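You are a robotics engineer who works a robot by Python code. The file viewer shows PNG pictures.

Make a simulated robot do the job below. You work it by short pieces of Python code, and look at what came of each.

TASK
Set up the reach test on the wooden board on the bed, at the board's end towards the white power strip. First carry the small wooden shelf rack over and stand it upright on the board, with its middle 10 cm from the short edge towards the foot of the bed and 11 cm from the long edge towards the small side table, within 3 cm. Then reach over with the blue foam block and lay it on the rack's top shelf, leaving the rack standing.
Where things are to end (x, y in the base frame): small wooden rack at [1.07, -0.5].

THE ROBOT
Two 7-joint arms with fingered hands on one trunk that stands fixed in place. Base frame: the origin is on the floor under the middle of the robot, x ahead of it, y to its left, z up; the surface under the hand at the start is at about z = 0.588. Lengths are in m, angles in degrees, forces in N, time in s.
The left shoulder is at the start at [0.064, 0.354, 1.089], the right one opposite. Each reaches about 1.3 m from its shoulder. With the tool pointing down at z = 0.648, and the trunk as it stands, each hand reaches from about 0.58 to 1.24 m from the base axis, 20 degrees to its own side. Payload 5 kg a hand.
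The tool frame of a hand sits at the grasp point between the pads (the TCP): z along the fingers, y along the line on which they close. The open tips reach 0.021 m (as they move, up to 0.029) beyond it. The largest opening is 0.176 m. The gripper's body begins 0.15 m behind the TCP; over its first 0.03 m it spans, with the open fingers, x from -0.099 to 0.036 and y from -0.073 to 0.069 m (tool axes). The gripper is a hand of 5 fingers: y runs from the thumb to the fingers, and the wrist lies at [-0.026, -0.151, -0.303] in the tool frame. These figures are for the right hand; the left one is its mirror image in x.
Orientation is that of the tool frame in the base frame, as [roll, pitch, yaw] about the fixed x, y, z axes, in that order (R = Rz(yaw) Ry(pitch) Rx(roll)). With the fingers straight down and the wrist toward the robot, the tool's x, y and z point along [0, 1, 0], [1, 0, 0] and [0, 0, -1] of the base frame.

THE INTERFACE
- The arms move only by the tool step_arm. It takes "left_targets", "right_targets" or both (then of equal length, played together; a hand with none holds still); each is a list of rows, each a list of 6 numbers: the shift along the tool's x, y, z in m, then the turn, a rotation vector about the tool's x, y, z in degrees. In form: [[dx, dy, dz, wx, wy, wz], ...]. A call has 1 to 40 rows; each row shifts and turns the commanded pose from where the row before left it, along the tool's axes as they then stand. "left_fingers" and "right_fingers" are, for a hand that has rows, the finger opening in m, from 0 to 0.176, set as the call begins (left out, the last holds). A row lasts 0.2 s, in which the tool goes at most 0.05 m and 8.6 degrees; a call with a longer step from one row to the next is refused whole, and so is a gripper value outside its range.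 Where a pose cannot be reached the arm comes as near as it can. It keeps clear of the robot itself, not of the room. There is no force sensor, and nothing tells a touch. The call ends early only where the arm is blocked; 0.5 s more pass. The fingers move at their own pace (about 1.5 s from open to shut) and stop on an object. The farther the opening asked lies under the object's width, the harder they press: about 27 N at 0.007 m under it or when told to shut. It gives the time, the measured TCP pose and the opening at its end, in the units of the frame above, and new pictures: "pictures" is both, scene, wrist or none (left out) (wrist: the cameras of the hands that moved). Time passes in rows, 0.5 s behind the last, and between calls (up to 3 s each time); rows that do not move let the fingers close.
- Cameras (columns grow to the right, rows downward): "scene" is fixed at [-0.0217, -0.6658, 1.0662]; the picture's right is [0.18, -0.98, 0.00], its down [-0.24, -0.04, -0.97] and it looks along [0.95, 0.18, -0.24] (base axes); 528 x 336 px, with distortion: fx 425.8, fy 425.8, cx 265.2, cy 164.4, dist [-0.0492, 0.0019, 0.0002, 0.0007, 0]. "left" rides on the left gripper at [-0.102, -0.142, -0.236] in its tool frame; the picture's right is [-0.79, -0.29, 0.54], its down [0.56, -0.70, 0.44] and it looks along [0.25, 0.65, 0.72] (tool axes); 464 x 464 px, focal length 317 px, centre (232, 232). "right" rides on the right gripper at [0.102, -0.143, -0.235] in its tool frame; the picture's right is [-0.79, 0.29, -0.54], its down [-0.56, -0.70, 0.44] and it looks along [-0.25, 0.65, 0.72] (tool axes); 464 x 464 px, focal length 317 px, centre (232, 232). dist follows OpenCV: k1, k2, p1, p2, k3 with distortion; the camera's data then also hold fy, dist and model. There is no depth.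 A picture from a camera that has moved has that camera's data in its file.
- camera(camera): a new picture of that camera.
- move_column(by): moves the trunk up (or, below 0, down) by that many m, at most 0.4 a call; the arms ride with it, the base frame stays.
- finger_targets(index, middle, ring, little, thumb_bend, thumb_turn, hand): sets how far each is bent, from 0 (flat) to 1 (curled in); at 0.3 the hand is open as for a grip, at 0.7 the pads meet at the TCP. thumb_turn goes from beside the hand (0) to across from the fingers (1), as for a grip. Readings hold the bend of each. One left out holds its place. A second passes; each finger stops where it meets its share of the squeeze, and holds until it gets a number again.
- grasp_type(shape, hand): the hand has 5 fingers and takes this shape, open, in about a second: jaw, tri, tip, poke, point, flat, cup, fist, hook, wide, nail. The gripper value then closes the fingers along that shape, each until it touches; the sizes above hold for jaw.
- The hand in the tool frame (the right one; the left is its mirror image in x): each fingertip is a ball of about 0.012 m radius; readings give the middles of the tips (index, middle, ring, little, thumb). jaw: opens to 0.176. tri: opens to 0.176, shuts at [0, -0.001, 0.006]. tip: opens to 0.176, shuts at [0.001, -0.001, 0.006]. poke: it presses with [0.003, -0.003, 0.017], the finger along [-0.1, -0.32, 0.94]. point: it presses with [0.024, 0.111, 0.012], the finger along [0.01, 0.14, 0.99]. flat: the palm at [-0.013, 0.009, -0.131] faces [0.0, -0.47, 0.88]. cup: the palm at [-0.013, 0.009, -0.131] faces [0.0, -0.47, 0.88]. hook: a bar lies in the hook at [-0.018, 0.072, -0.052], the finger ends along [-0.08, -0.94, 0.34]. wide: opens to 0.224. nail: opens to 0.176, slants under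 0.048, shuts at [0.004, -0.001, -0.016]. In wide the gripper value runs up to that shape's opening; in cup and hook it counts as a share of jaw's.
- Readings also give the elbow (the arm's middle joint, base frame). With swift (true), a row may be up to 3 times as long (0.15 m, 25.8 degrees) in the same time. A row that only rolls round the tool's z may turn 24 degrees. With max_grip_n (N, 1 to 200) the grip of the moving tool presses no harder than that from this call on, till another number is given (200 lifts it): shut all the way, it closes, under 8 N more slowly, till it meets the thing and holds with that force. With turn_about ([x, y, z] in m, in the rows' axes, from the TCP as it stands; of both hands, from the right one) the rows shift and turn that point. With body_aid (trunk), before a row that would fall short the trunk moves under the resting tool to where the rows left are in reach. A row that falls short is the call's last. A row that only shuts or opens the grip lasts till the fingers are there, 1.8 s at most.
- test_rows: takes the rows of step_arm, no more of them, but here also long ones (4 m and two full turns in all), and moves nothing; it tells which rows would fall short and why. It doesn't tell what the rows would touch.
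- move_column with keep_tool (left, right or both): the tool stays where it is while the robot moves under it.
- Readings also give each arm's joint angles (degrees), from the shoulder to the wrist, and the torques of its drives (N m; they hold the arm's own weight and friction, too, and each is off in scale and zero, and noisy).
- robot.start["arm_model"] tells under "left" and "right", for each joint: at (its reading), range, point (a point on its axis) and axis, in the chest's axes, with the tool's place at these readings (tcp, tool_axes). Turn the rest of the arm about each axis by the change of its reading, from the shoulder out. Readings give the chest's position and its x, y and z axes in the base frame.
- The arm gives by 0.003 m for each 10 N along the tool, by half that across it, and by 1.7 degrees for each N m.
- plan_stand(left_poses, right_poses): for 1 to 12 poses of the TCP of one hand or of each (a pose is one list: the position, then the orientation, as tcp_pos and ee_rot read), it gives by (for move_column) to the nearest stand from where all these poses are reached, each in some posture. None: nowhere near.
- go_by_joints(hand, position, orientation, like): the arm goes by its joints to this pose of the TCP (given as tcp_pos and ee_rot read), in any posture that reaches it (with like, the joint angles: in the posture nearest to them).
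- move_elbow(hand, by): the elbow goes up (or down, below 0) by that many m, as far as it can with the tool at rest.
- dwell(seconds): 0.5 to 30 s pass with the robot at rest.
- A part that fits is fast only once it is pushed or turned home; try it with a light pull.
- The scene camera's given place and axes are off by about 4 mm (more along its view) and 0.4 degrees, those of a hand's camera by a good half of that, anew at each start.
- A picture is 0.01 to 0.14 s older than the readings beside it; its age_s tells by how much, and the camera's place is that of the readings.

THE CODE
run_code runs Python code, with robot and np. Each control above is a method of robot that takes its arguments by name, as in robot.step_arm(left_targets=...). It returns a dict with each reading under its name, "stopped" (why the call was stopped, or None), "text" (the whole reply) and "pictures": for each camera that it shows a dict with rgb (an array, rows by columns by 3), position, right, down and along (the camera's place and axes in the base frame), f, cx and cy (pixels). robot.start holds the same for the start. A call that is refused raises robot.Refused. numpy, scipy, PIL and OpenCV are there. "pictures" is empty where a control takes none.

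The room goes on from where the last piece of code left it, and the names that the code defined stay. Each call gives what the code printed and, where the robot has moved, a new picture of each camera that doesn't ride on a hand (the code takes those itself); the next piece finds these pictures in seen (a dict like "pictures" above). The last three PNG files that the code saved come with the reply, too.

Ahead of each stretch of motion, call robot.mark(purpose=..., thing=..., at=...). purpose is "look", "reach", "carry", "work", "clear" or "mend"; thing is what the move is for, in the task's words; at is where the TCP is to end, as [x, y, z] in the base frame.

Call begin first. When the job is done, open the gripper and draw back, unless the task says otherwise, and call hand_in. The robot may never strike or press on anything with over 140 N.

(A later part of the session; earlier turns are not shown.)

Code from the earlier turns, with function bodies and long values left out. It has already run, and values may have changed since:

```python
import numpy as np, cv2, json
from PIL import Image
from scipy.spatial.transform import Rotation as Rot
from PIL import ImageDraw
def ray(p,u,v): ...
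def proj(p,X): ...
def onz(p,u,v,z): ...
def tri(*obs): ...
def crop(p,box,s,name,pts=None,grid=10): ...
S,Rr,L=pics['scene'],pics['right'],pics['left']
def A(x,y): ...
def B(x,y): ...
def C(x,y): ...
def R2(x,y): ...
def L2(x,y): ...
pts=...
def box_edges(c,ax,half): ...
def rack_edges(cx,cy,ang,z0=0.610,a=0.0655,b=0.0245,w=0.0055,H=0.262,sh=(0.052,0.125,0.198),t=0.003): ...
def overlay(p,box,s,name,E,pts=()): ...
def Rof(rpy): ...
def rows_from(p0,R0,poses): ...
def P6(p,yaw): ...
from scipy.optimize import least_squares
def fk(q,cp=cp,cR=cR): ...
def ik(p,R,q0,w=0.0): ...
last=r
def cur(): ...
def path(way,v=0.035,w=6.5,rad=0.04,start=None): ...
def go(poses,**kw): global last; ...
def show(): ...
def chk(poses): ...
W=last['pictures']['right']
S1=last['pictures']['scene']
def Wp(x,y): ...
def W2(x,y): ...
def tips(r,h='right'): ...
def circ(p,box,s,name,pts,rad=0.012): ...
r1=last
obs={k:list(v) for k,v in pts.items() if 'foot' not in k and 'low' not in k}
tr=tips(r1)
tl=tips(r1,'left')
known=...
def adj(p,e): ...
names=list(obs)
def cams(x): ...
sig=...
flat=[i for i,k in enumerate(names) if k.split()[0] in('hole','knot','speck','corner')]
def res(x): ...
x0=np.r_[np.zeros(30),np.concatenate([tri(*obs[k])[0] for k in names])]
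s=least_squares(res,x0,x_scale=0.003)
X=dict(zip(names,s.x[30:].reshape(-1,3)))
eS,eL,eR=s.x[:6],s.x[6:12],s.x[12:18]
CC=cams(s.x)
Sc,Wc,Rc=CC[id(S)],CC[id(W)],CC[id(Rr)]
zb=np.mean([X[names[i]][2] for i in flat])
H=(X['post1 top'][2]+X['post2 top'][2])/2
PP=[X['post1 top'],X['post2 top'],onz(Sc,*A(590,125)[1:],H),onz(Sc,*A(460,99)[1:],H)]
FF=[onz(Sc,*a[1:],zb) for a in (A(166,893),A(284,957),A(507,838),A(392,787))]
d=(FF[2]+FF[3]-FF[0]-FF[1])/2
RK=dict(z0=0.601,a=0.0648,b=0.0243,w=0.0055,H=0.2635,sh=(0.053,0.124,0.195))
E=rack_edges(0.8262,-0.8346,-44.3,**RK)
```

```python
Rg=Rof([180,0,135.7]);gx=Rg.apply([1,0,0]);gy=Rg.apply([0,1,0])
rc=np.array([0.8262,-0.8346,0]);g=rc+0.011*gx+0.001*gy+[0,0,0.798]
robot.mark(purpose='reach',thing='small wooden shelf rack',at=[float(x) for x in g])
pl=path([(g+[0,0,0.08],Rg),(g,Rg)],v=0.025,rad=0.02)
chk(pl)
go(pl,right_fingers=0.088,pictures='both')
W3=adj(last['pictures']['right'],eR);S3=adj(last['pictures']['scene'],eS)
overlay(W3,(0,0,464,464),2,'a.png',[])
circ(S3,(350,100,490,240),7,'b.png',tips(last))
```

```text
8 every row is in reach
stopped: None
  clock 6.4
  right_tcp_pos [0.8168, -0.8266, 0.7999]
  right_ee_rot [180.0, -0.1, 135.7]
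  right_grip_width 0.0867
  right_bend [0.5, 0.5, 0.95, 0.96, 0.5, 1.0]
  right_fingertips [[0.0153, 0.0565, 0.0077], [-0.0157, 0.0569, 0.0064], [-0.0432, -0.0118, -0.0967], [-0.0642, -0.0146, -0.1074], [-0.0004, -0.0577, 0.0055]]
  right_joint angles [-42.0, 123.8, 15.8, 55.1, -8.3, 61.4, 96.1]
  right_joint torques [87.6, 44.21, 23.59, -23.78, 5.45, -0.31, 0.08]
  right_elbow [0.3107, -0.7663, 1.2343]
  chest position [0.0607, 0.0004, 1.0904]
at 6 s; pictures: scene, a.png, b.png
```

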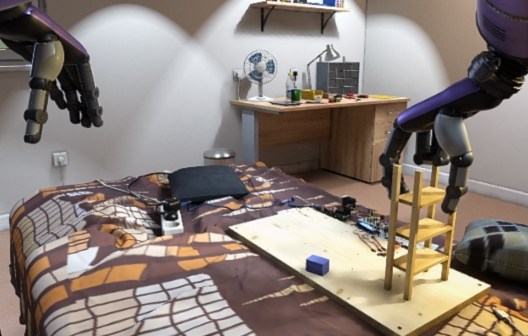

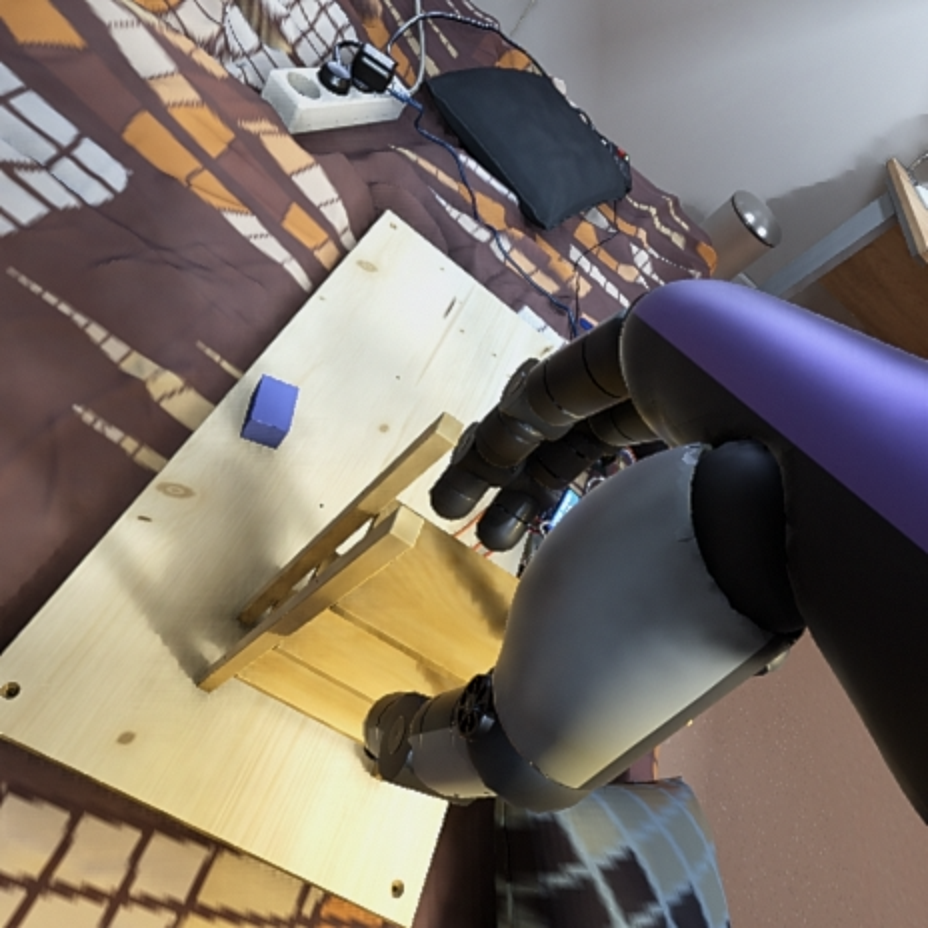

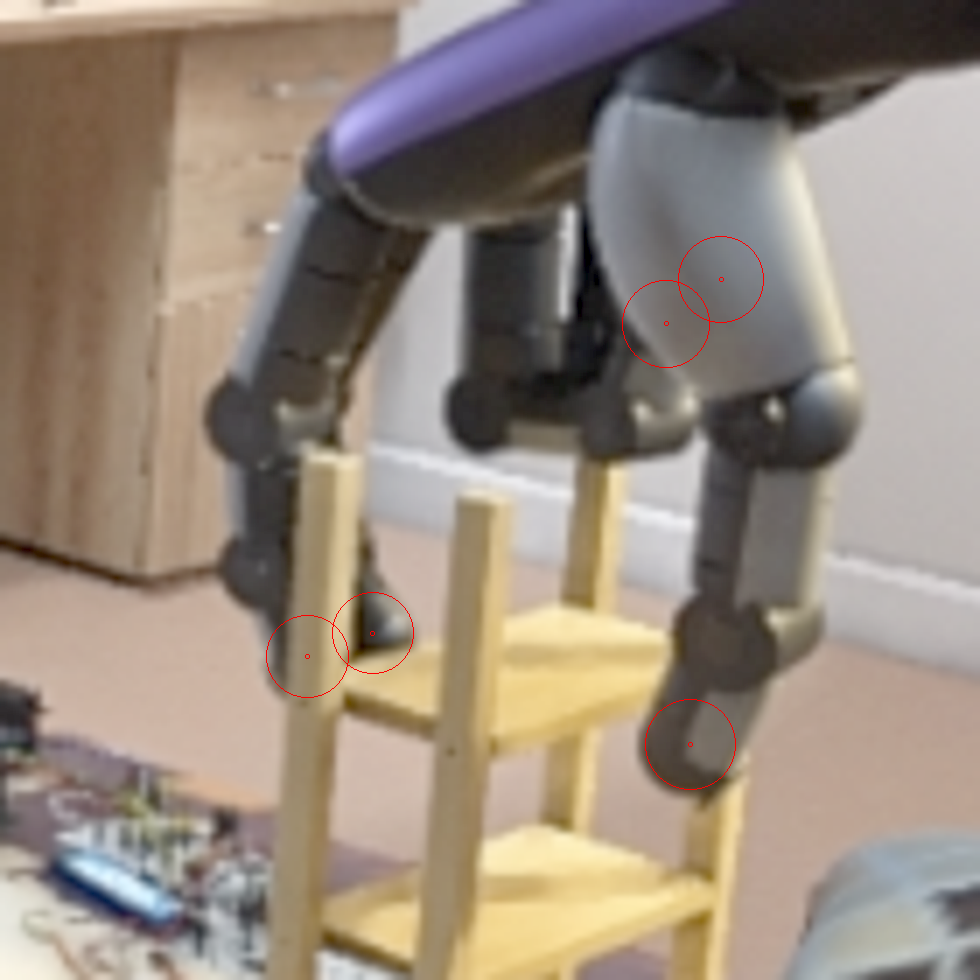

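```python
go([(g,Rg)]*8,right_fingers=0.0,max_grip_n=16,pictures='both')
W3=adj(last['pictures']['right'],eR);S3=adj(last['pictures']['scene'],eS)
overlay(W3,(90,190,290,420),5,'a.png',E)
overlay(S3,(350,100,490,310),5,'b.png',E)
```

```text
stopped: None
  clock 8.4
  right_tcp_pos [0.8203, -0.8261, 0.7963]
  right_ee_rot [179.9, 0.1, 135.6]
  right_grip_width 0.0533
  right_bend [0.58, 0.58, 0.99, 1.0, 0.57, 1.0]
  right_fingertips [[0.0149, 0.0371, 0.0071], [-0.0151, 0.0384, 0.0061], [-0.0433, -0.0116, -0.1068], [-0.0626, -0.0124, -0.1172], [0.0008, -0.0434, 0.005]]
  right_joint angles [-42.3, 123.9, 16.0, 55.1, -8.1, 61.0, 95.8]
  right_joint torques [86.12, 44.97, 23.24, -22.49, 5.25, -0.16, 0.16]
  right_elbow [0.3159, -0.7619, 1.2336]
  chest position [0.0607, 0.0003, 1.0904]
at 8 s; pictures: scene, a.png, b.png
```

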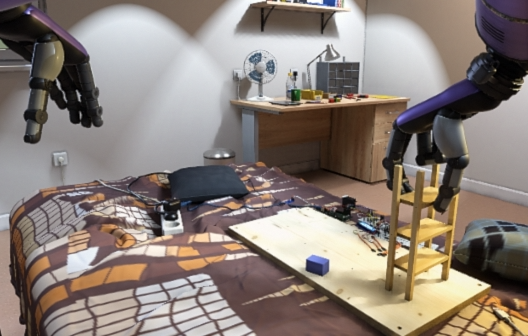

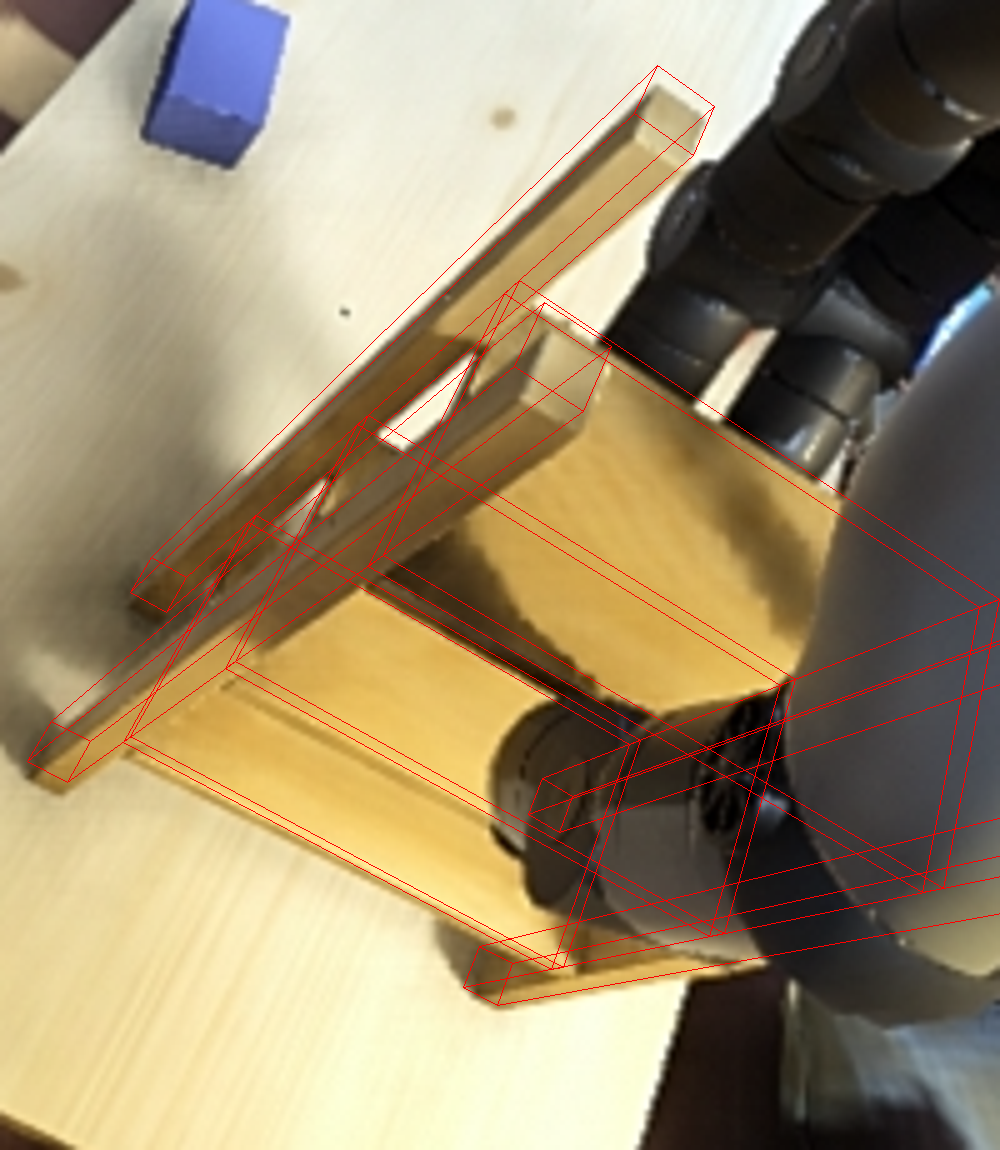

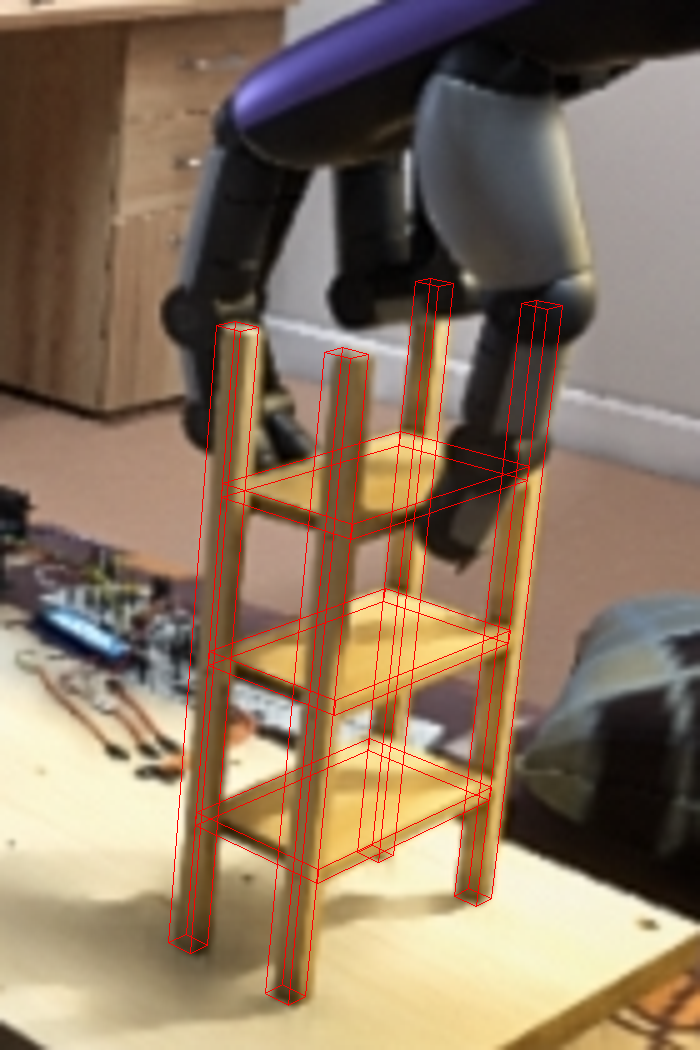

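```python
cmd=(np.array(last['right_tcp_pos']),Rof(last['right_ee_rot']))
def cur(): return cmd
def go(poses,**kw):
    global last,cmd
    p,R=cur();rows=rows_from(p,R,poses)
    last=robot.step_arm(right_targets=rows,**kw);show()
    if last['stopped']: cmd=(np.array(last['right_tcp_pos']),Rof(last['right_ee_rot']))
    else: cmd=(np.array(poses[-1][0],float),poses[-1][1])
    return last
g0,Rg0=cmd
off=Rg0.inv().apply(np.array([0.8241,-0.8368,g0[2]])-g0)
Rp=Rot.from_euler('z',111.5-135.6,degrees=True)*Rg0
gp=np.array([1.070,-0.504,g0[2]])-Rp.apply(off);print(off,gp)
chk(path([(g0+[0,0,0.06],Rg0),(gp+[0,0,0.06],Rp),(gp,Rp)],v=0.03))
robot.mark(purpose='carry',thing='small wooden shelf rack',at=[float(x) for x in gp])
go(path([(g0+[0,0,0.035],Rg0),(g0+[0.006,0.008,0.06],Rg0)],v=0.018,rad=0.012),pictures='both')
W4=adj(last['pictures']['right'],eR);S4=adj(last['pictures']['scene'],eS)
def held(r):
    p=np.array(r['right_tcp_pos']);R=Rof(r['right_ee_rot']);D=R*Rg0.inv()
    return [(p+D.apply(a-g0),p+D.apply(b-g0)) for a,b in rack_edges(0.8241,-0.8368,-44.3,**RK)]
overlay(W4,(90,190,290,420),5,'a.png',held(last))
overlay(S4,(350,70,490,310),5,'b.png',held(last))
```

```text
[-0.0102 -0.005   0.    ] [ 1.0709 -0.4927  0.7963]
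20 every row is in reach
stopped: None
  clock 10.0
  right_tcp_pos [0.8269, -0.8186, 0.8567]
  right_ee_rot [179.9, -0.2, 135.7]
  right_grip_width 0.0539
  right_bend [0.58, 0.58, 1.0, 1.0, 0.57, 1.0]
  right_fingertips [[0.0149, 0.0371, 0.0071], [-0.0141, 0.039, 0.0065], [-0.0442, -0.0077, -0.115], [-0.0644, -0.0102, -0.124], [0.0005, -0.0425, 0.0047]]
  right_joint angles [-37.9, 125.8, 14.4, 54.3, -8.6, 64.4, 99.1]
  right_joint torques [89.66, 48.99, 23.67, -24.91, 5.64, -0.46, 0.23]
  right_elbow [0.3118, -0.7529, 1.2615]
  chest position [0.0607, 0.0002, 1.0904]
at 10 s; pictures: scene, a.png, b.png
```

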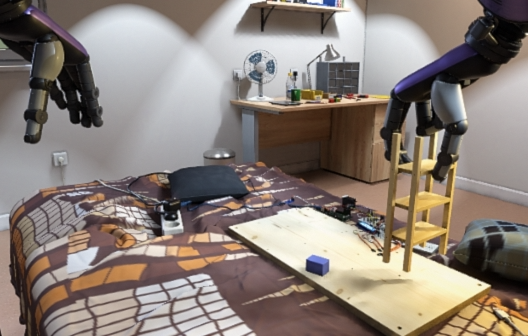

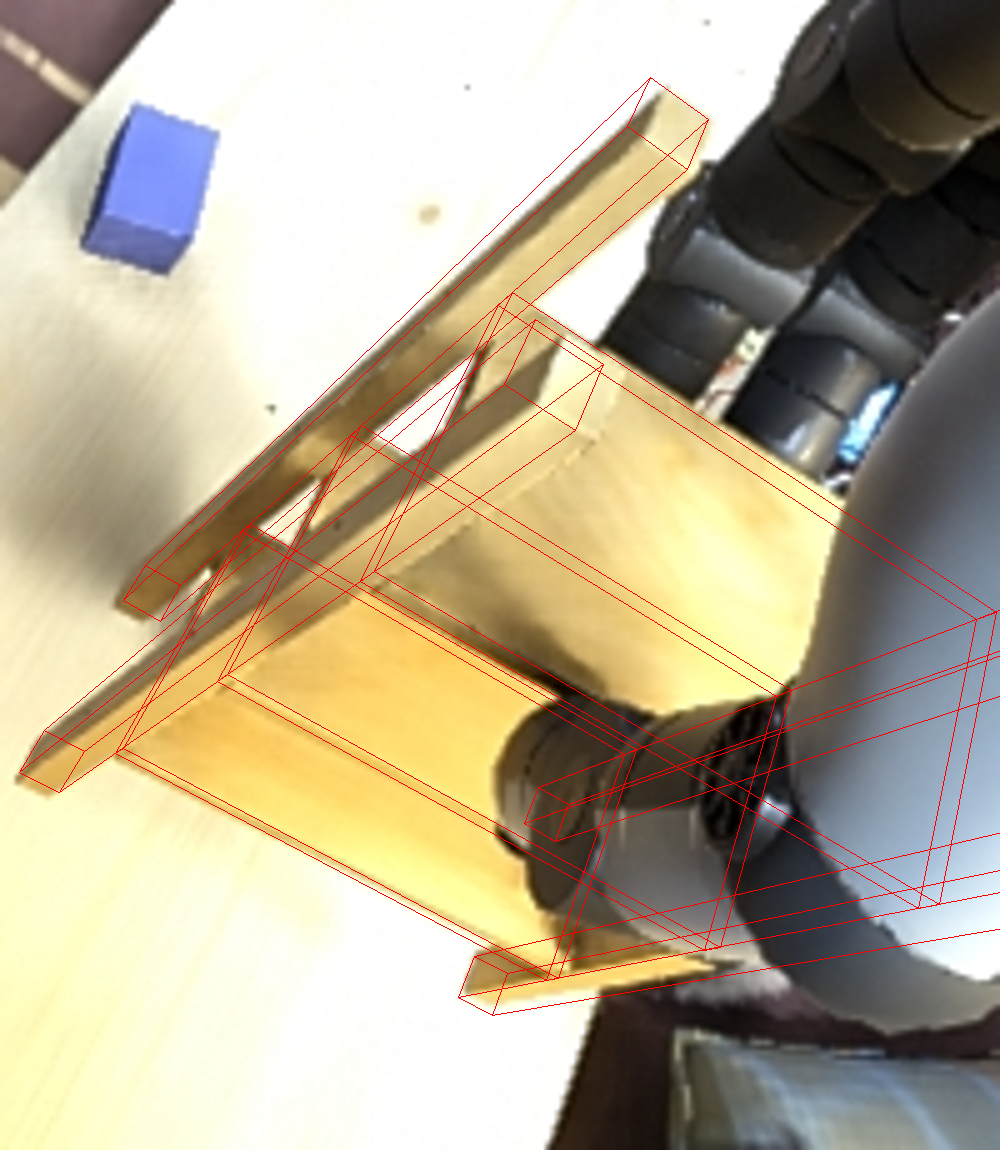

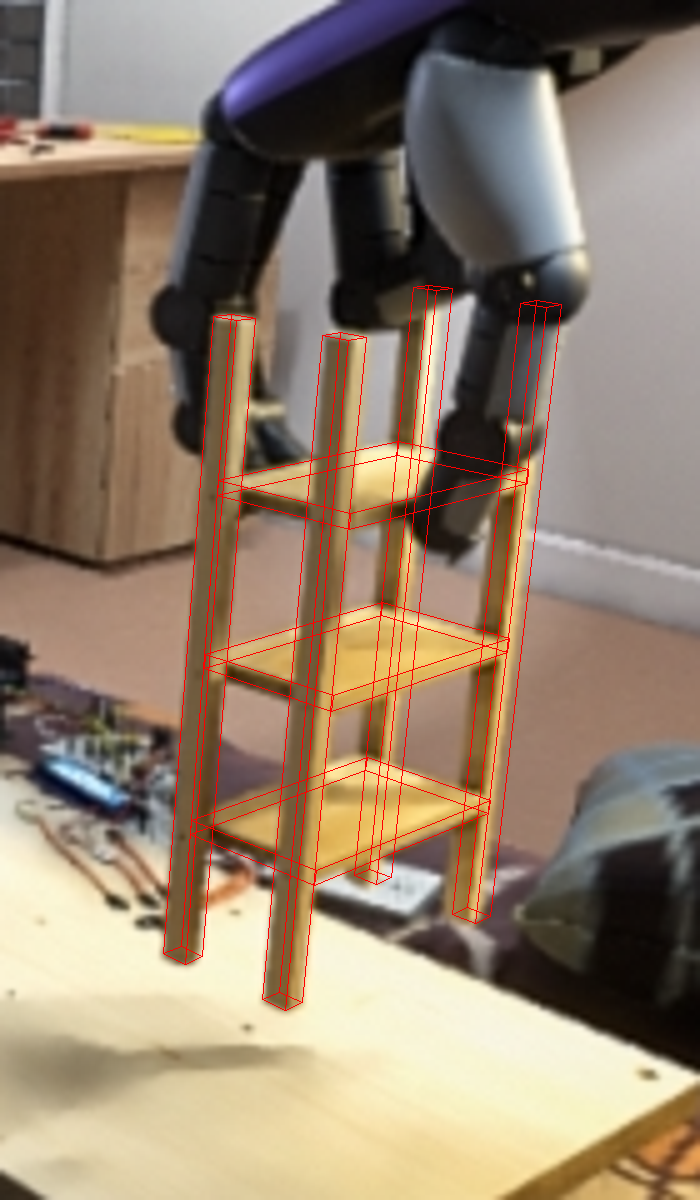

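```python
pl=path([(gp+[-0.008,-0.01,0.06],Rp),(gp+[0,0,0.015],Rp)],v=0.028,rad=0.03)
chk(pl)
robot.mark(purpose='carry',thing='small wooden shelf rack',at=[float(x) for x in gp])
go(pl,pictures='both')
W5=adj(last['pictures']['right'],eR);S5=adj(last['pictures']['scene'],eS)
overlay(W5,(40,170,300,440),4,'a.png',held(last),pts=[[1.07,-0.5,0.601]])
overlay(S5,(220,70,340,250),7,'b.png',held(last),pts=[[1.07,-0.5,0.601]])
```

```text
18 every row is in reach
stopped: None
  clock 14.2
  right_tcp_pos [1.0702, -0.493, 0.8119]
  right_ee_rot [179.9, -0.3, 111.4]
  right_grip_width 0.0531
  right_bend [0.58, 0.58, 1.0, 1.0, 0.57, 1.0]
  right_fingertips [[0.015, 0.0378, 0.0069], [-0.0141, 0.039, 0.0065], [-0.0442, -0.0077, -0.115], [-0.0644, -0.0102, -0.124], [0.0016, -0.0428, 0.0047]]
  right_joint angles [-58.9, 145.2, 46.9, 54.7, -46.1, 39.9, 161.5]
  right_joint torques [134.72, 12.11, 29.97, -26.25, 1.75, -4.28, 0.12]
  right_elbow [0.4706, -0.6164, 1.2136]
  chest position [0.0622, -0.0001, 1.0911]
at 14 s; pictures: scene, a.png, b.png
```

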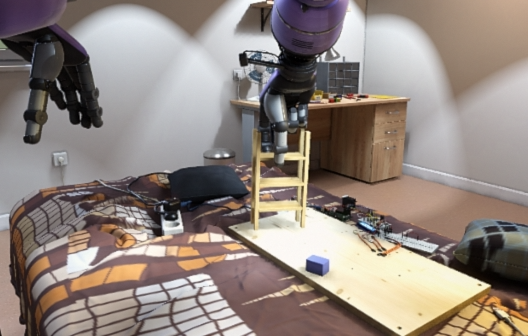

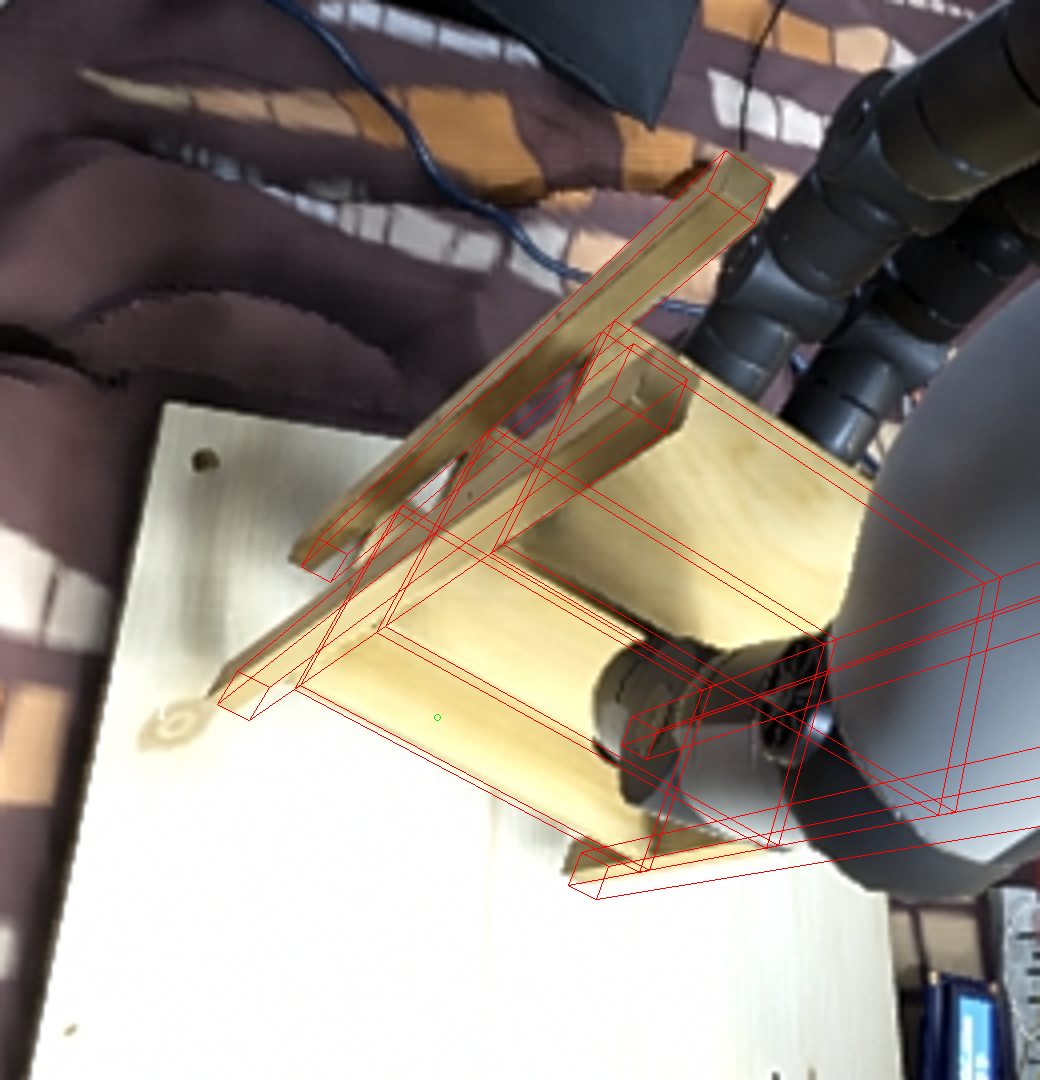

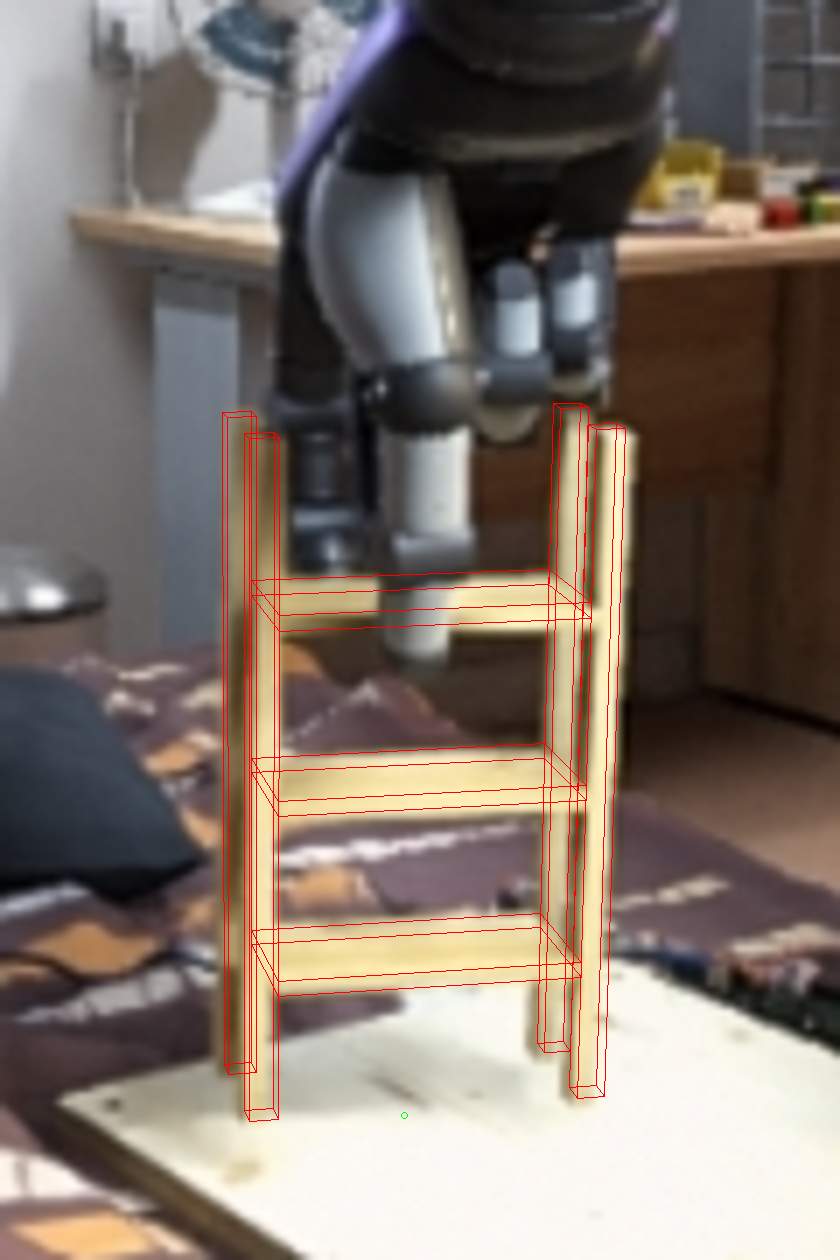

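```python
robot.mark(purpose='carry',thing='small wooden shelf rack',at=[float(x) for x in gp])
go([(gp+[0,0,dz],Rp) for dz in (0.010,0.005,0.002,0.0,-0.001)],pictures='both')
W6=adj(last['pictures']['right'],eR);S6=adj(last['pictures']['scene'],eS)
overlay(W6,(40,170,300,440),4,'a.png',held(last),pts=[[1.07,-0.5,0.601]])
overlay(S6,(220,70,340,250),7,'b.png',held(last),pts=[[1.07,-0.5,0.601]])
```

```text
stopped: None
  clock 15.6
  right_tcp_pos [1.0703, -0.4927, 0.8018]
  right_ee_rot [179.6, 0.0, 111.4]
  right_grip_width 0.0535
  right_bend [0.58, 0.58, 1.0, 1.0, 0.57, 1.0]
  right_fingertips [[0.015, 0.0378, 0.0069], [-0.0141, 0.039, 0.0065], [-0.0442, -0.0077, -0.115], [-0.0644, -0.0102, -0.124], [0.0016, -0.0428, 0.0047]]
  right_joint angles [-59.7, 145.3, 46.7, 54.7, -45.9, 38.9, 161.2]
  right_joint torques [119.08, 10.57, 24.82, -17.41, 1.24, -4.44, 0.38]
  right_elbow [0.4707, -0.6165, 1.2113]
  chest position [0.06, -0.0, 1.0913]
at 16 s; pictures: scene, a.png, b.png
```

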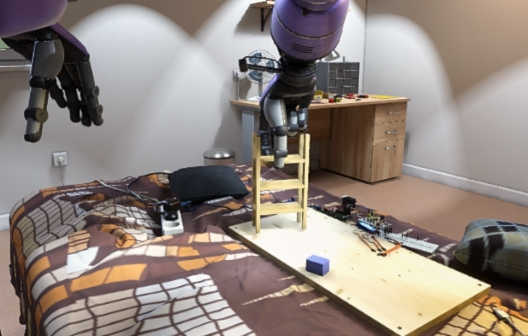

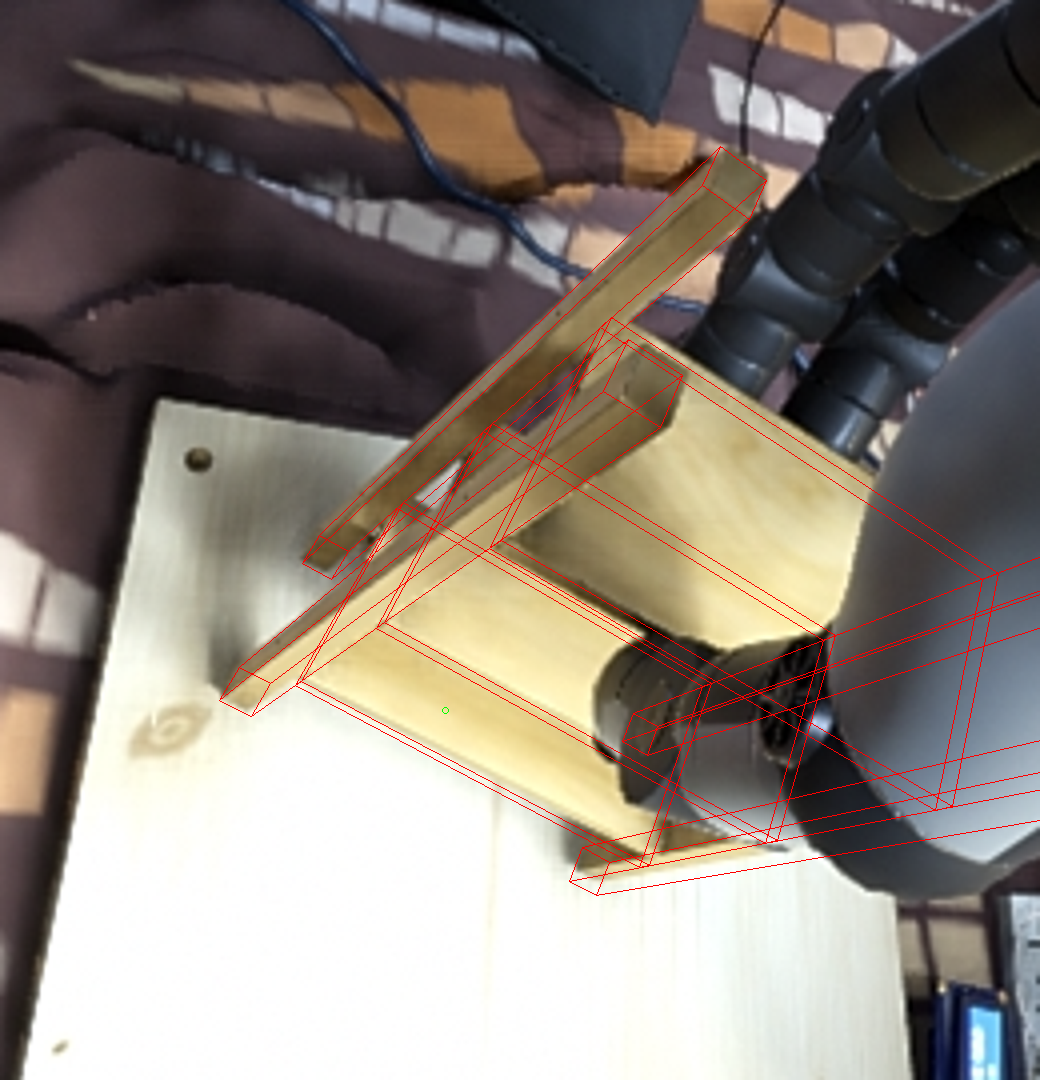

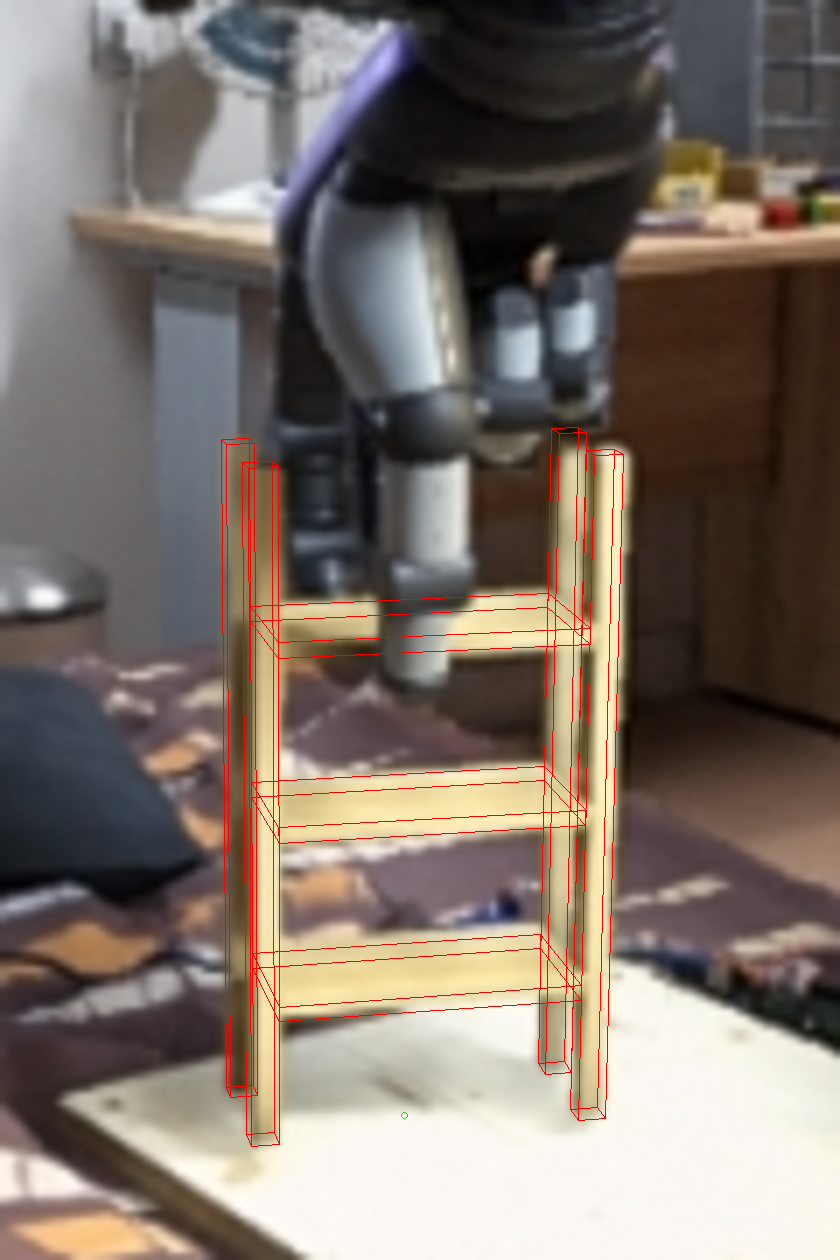

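```python
z1=np.array([gp[0],gp[1],0.8035])
up=z1+[0,0,0.105]
pl=[(z1-[0,0,0.002],Rp),(z1,Rp),(z1,Rp),(z1,Rp)]+path([(up,Rp)],v=0.028,start=(z1,Rp))
chk(pl)
robot.mark(purpose='clear',thing='small wooden shelf rack',at=[float(x) for x in up])
go(pl,right_fingers=0.10,pictures='both')
W7r=last['pictures']['right'];r7=last
W7=adj(W7r,eR);S7=adj(last['pictures']['scene'],eS)
E2=rack_edges(1.070,-0.504,-68.4,**RK)
overlay(W7,(40,200,290,440),4,'a.png',E2,pts=[[1.07,-0.5,0.601],X['hole farleft'],X['knot far']])
overlay(S7,(220,70,340,250),7,'b.png',E2,pts=[[1.07,-0.5,0.601]])
```

```text
10 every row is in reach
stopped: None
  clock 18.0
  right_tcp_pos [1.0694, -0.4922, 0.9109]
  right_ee_rot [179.8, -0.3, 111.5]
  right_grip_width 0.1005
  right_bend [0.47, 0.47, 0.95, 0.96, 0.47, 1.0]
  right_fingertips [[0.0162, 0.0623, 0.0065], [-0.0155, 0.0617, 0.008], [-0.0451, -0.0136, -0.0967], [-0.0631, -0.014, -0.1081], [-0.0003, -0.064, 0.0056]]
  right_joint angles [-55.4, 145.0, 52.7, 52.2, -50.7, 48.5, 163.8]
  right_joint torques [121.7, 14.27, 26.64, -21.15, 1.71, -4.0, 0.16]
  right_elbow [0.4609, -0.6151, 1.2435]
  chest position [0.0601, -0.0005, 1.092]
at 18 s; pictures: scene, a.png, b.png
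```

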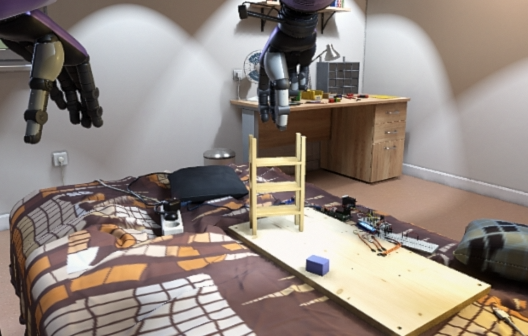

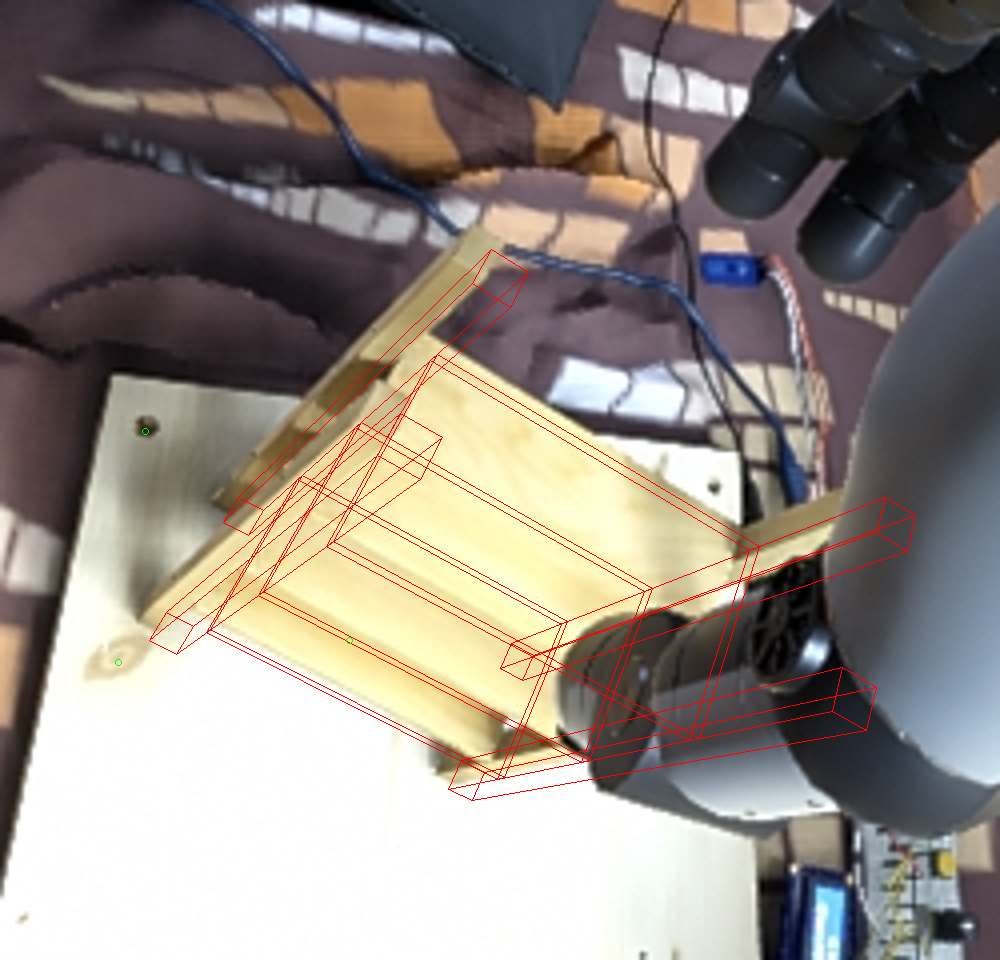

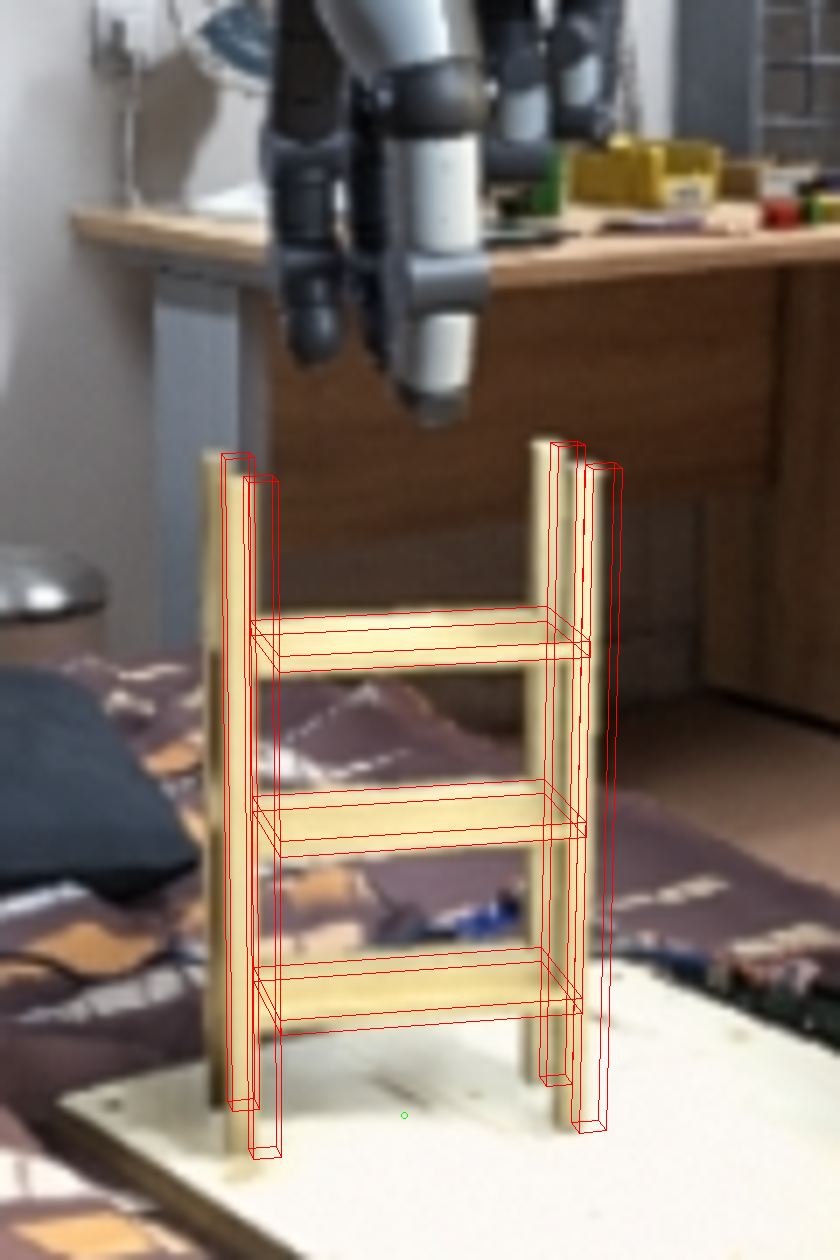

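```python
E2=rack_edges(1.0705,-0.4958,-68.4,**RK)
overlay(W7,(70,240,270,410),6,'a.png',E2)
overlay(S7,(240,125,320,245),10,'b.png',E2)
blk=np.array([0.848,-0.6234,0.6155]);ba=63.3
def blk_edges(c,ang):
    u=np.array([np.cos(np.radians(ang)),np.sin(np.radians(ang)),0]);v=np.array([-u[1],u[0],0])
    return box_edges(c,(u,v,np.array([0,0,1.])),(0.0214,0.0145,0.0145))
overlay(S7,(295,245,345,285),16,'c.png',blk_edges(blk,ba))
Rb=Rof([180,0,ba+90])
pl=path([([0.93,-0.575,0.90],Rof([180,0,135])),(blk+[0,0,0.19],Rb),(blk+[0,0,0.09],Rb)])
chk(pl)
for p_,R_ in pl: print(p_.round(3),R_.as_euler('xyz',degrees=True).round(0))
```

```text
14 every row is in reach
[ 1.061 -0.498  0.908] [180.   0. 113.]
[ 1.042 -0.509  0.907] [180.   0. 116.]
[ 1.014 -0.526  0.905] [180.   0. 121.]
[ 0.985 -0.543  0.903] [180.   0. 126.]
[ 0.957 -0.559  0.901] [180.   0. 131.]
[ 0.931 -0.575  0.893] [180.   0. 135.]
[ 0.908 -0.588  0.875] [180.   0. 140.]
[ 0.888 -0.6    0.852] [180.   0. 144.]
[ 0.868 -0.612  0.828] [180.   0. 149.]
[ 0.854 -0.62   0.802] [180.   0. 152.]
[ 0.848 -0.623  0.772] [180.   0. 153.]
[ 0.848 -0.623  0.739] [180.   0. 153.]
[ 0.848 -0.623  0.717] [180.   0. 153.]
[ 0.848 -0.623  0.706] [180.   0. 153.]
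at 18 s; pictures: scene, a.png, b.png, c.png
```

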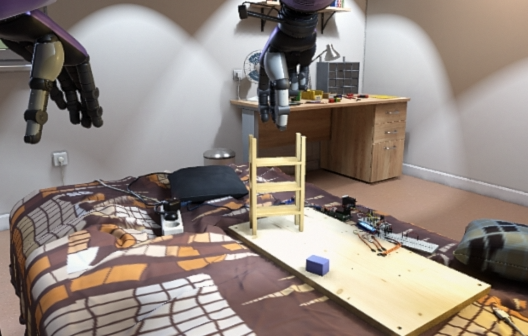

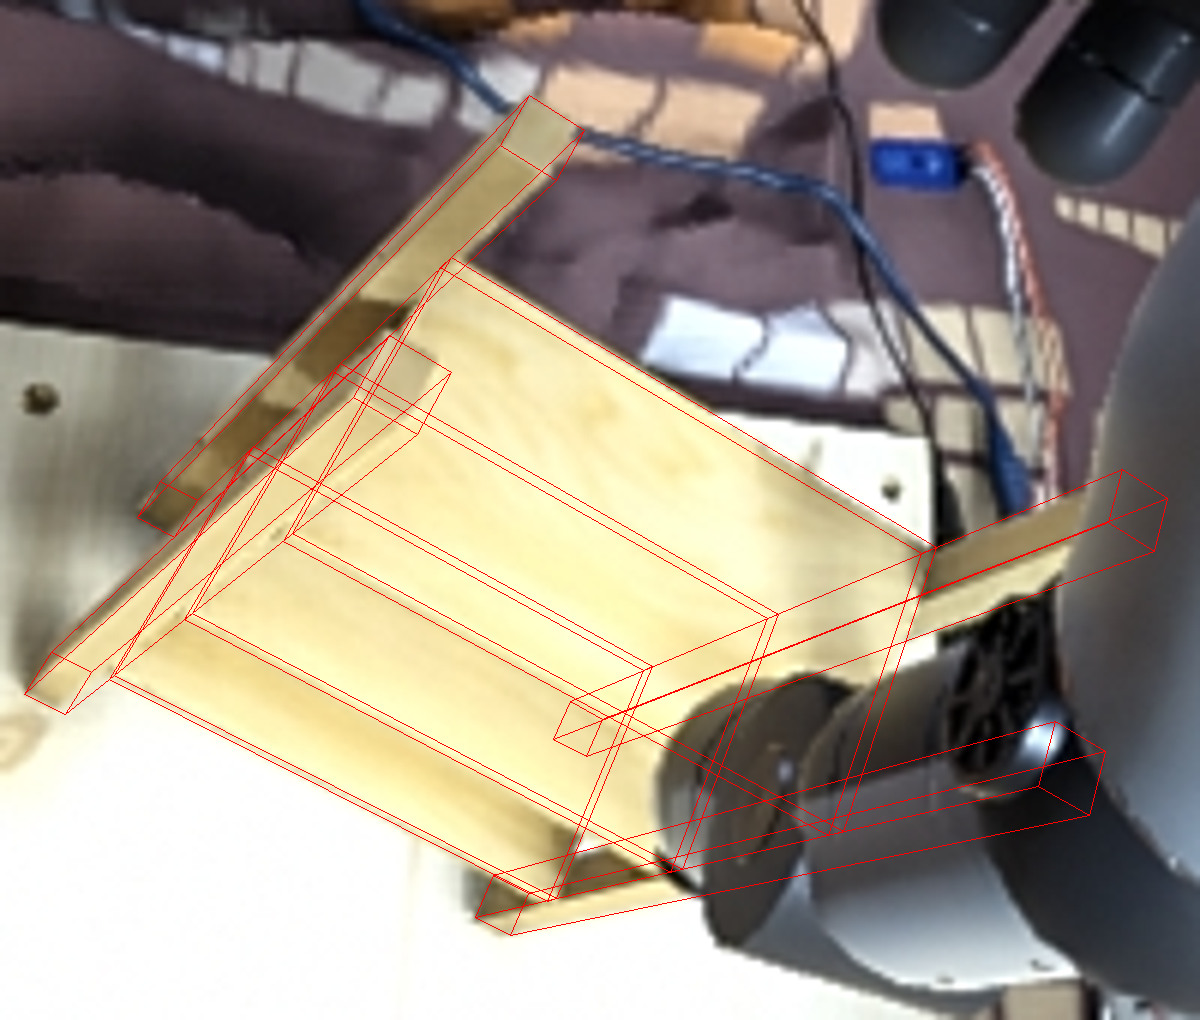

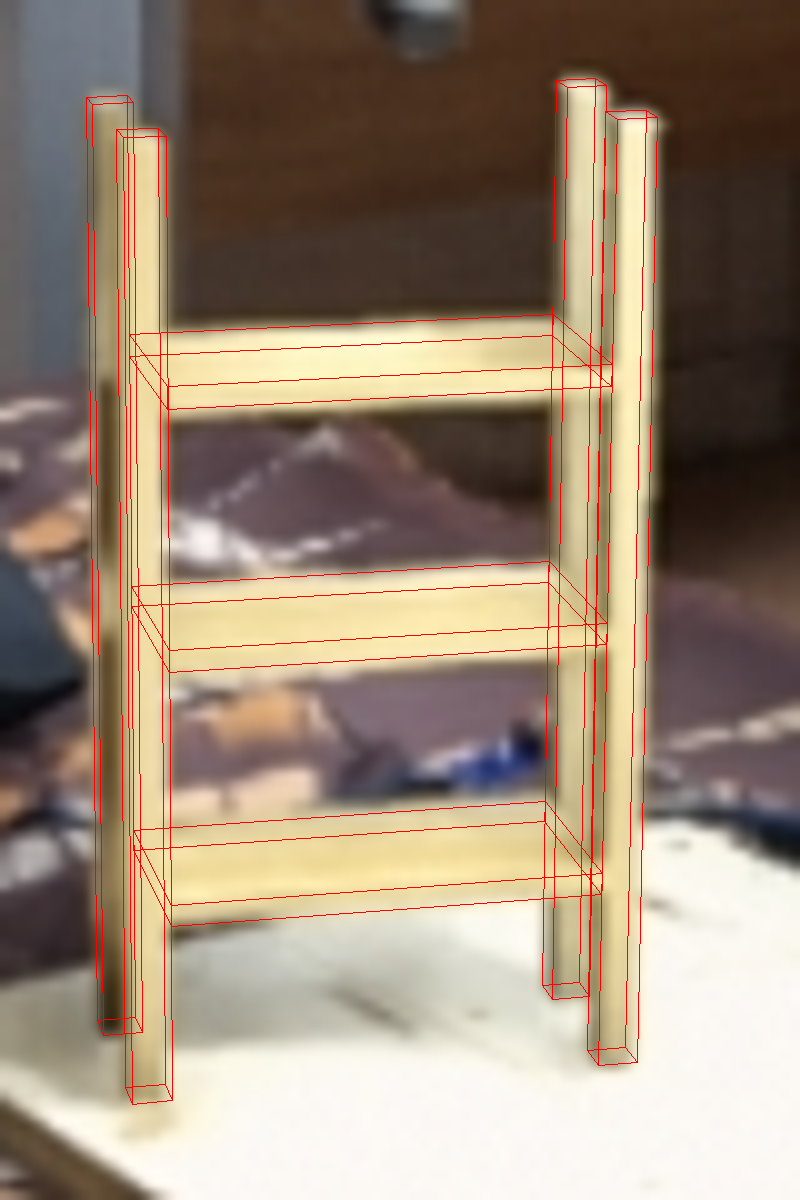

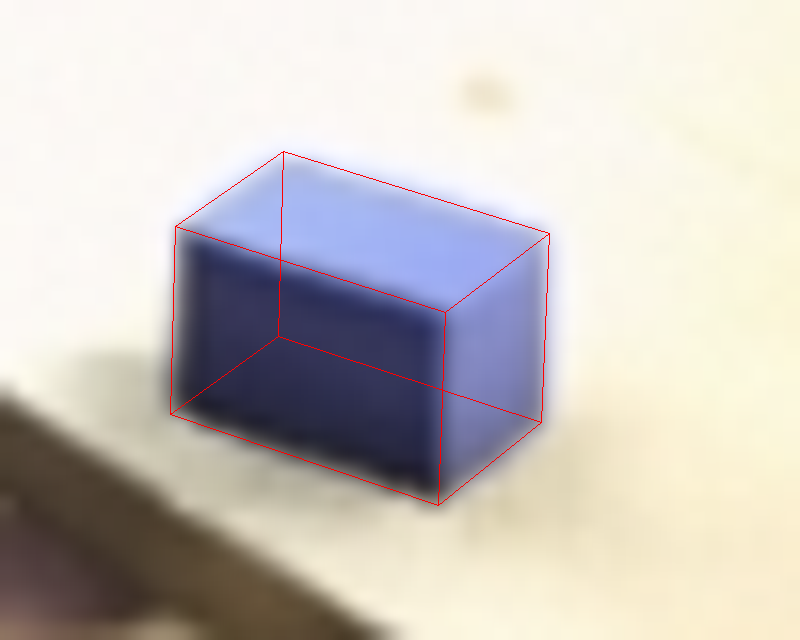

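```python
gb=np.array([blk[0],blk[1],0.601+0.0245])
robot.mark(purpose='reach',thing='blue foam block',at=[float(x) for x in gb])
last=robot.grasp_type(shape='tip',hand='right');show()
go(pl,right_fingers=0.076,pictures='both')
W8=adj(last['pictures']['right'],eR);S8=adj(last['pictures']['scene'],eS)
overlay(W8,(110,200,280,400),5,'a.png',blk_edges(blk,ba),pts=tips(last)[[0,4]])
overlay(S8,(240,100,400,300),5,'b.png',blk_edges(blk,ba),pts=tips(last)[[0,4]])
```

```text
stopped: None
  clock 18.9
  right_tcp_pos [1.0694, -0.492, 0.9112]
  right_ee_rot [179.8, -0.3, 111.5]
  right_grip_width 0.1629
  right_bend [0.31, 0.92, 0.95, 0.96, 0.33, 0.98]
  right_fingertips [[0.0014, 0.0939, 0.0075], [-0.0162, -0.0061, -0.0802], [-0.0451, -0.0136, -0.0967], [-0.0631, -0.014, -0.1081], [0.0005, -0.1013, 0.0035]]
  right_joint angles [-55.3, 144.9, 52.6, 52.3, -50.7, 48.4, 163.9]
  right_joint torques [120.01, 13.1, 27.57, -19.3, 1.61, -3.93, 0.43]
  right_elbow [0.461, -0.6162, 1.2461]
  chest position [0.0601, -0.0005, 1.0921]
stopped: None
  clock 22.2
  right_tcp_pos [0.8471, -0.6222, 0.7067]
  right_ee_rot [179.5, -0.3, 153.6]
  right_grip_width 0.0753
  right_bend [0.52, 0.93, 0.95, 0.96, 0.54, 1.0]
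  right_fingertips [[0.0007, 0.0496, 0.007], [-0.015, -0.0064, -0.0824], [-0.0443, -0.0125, -0.0973], [-0.0631, -0.0146, -0.1079], [-0.0002, -0.0517, 0.0053]]
  right_joint angles [-57.0, 125.4, 38.7, 67.2, -22.1, 54.9, 96.5]
  right_joint torques [96.5, 21.94, 29.92, -14.36, 4.91, -0.44, 0.04]
  right_elbow [0.3595, -0.7487, 1.1829]
  chest position [0.0586, -0.0009, 1.0948]
at 22 s; pictures: scene, a.png, b.png
```

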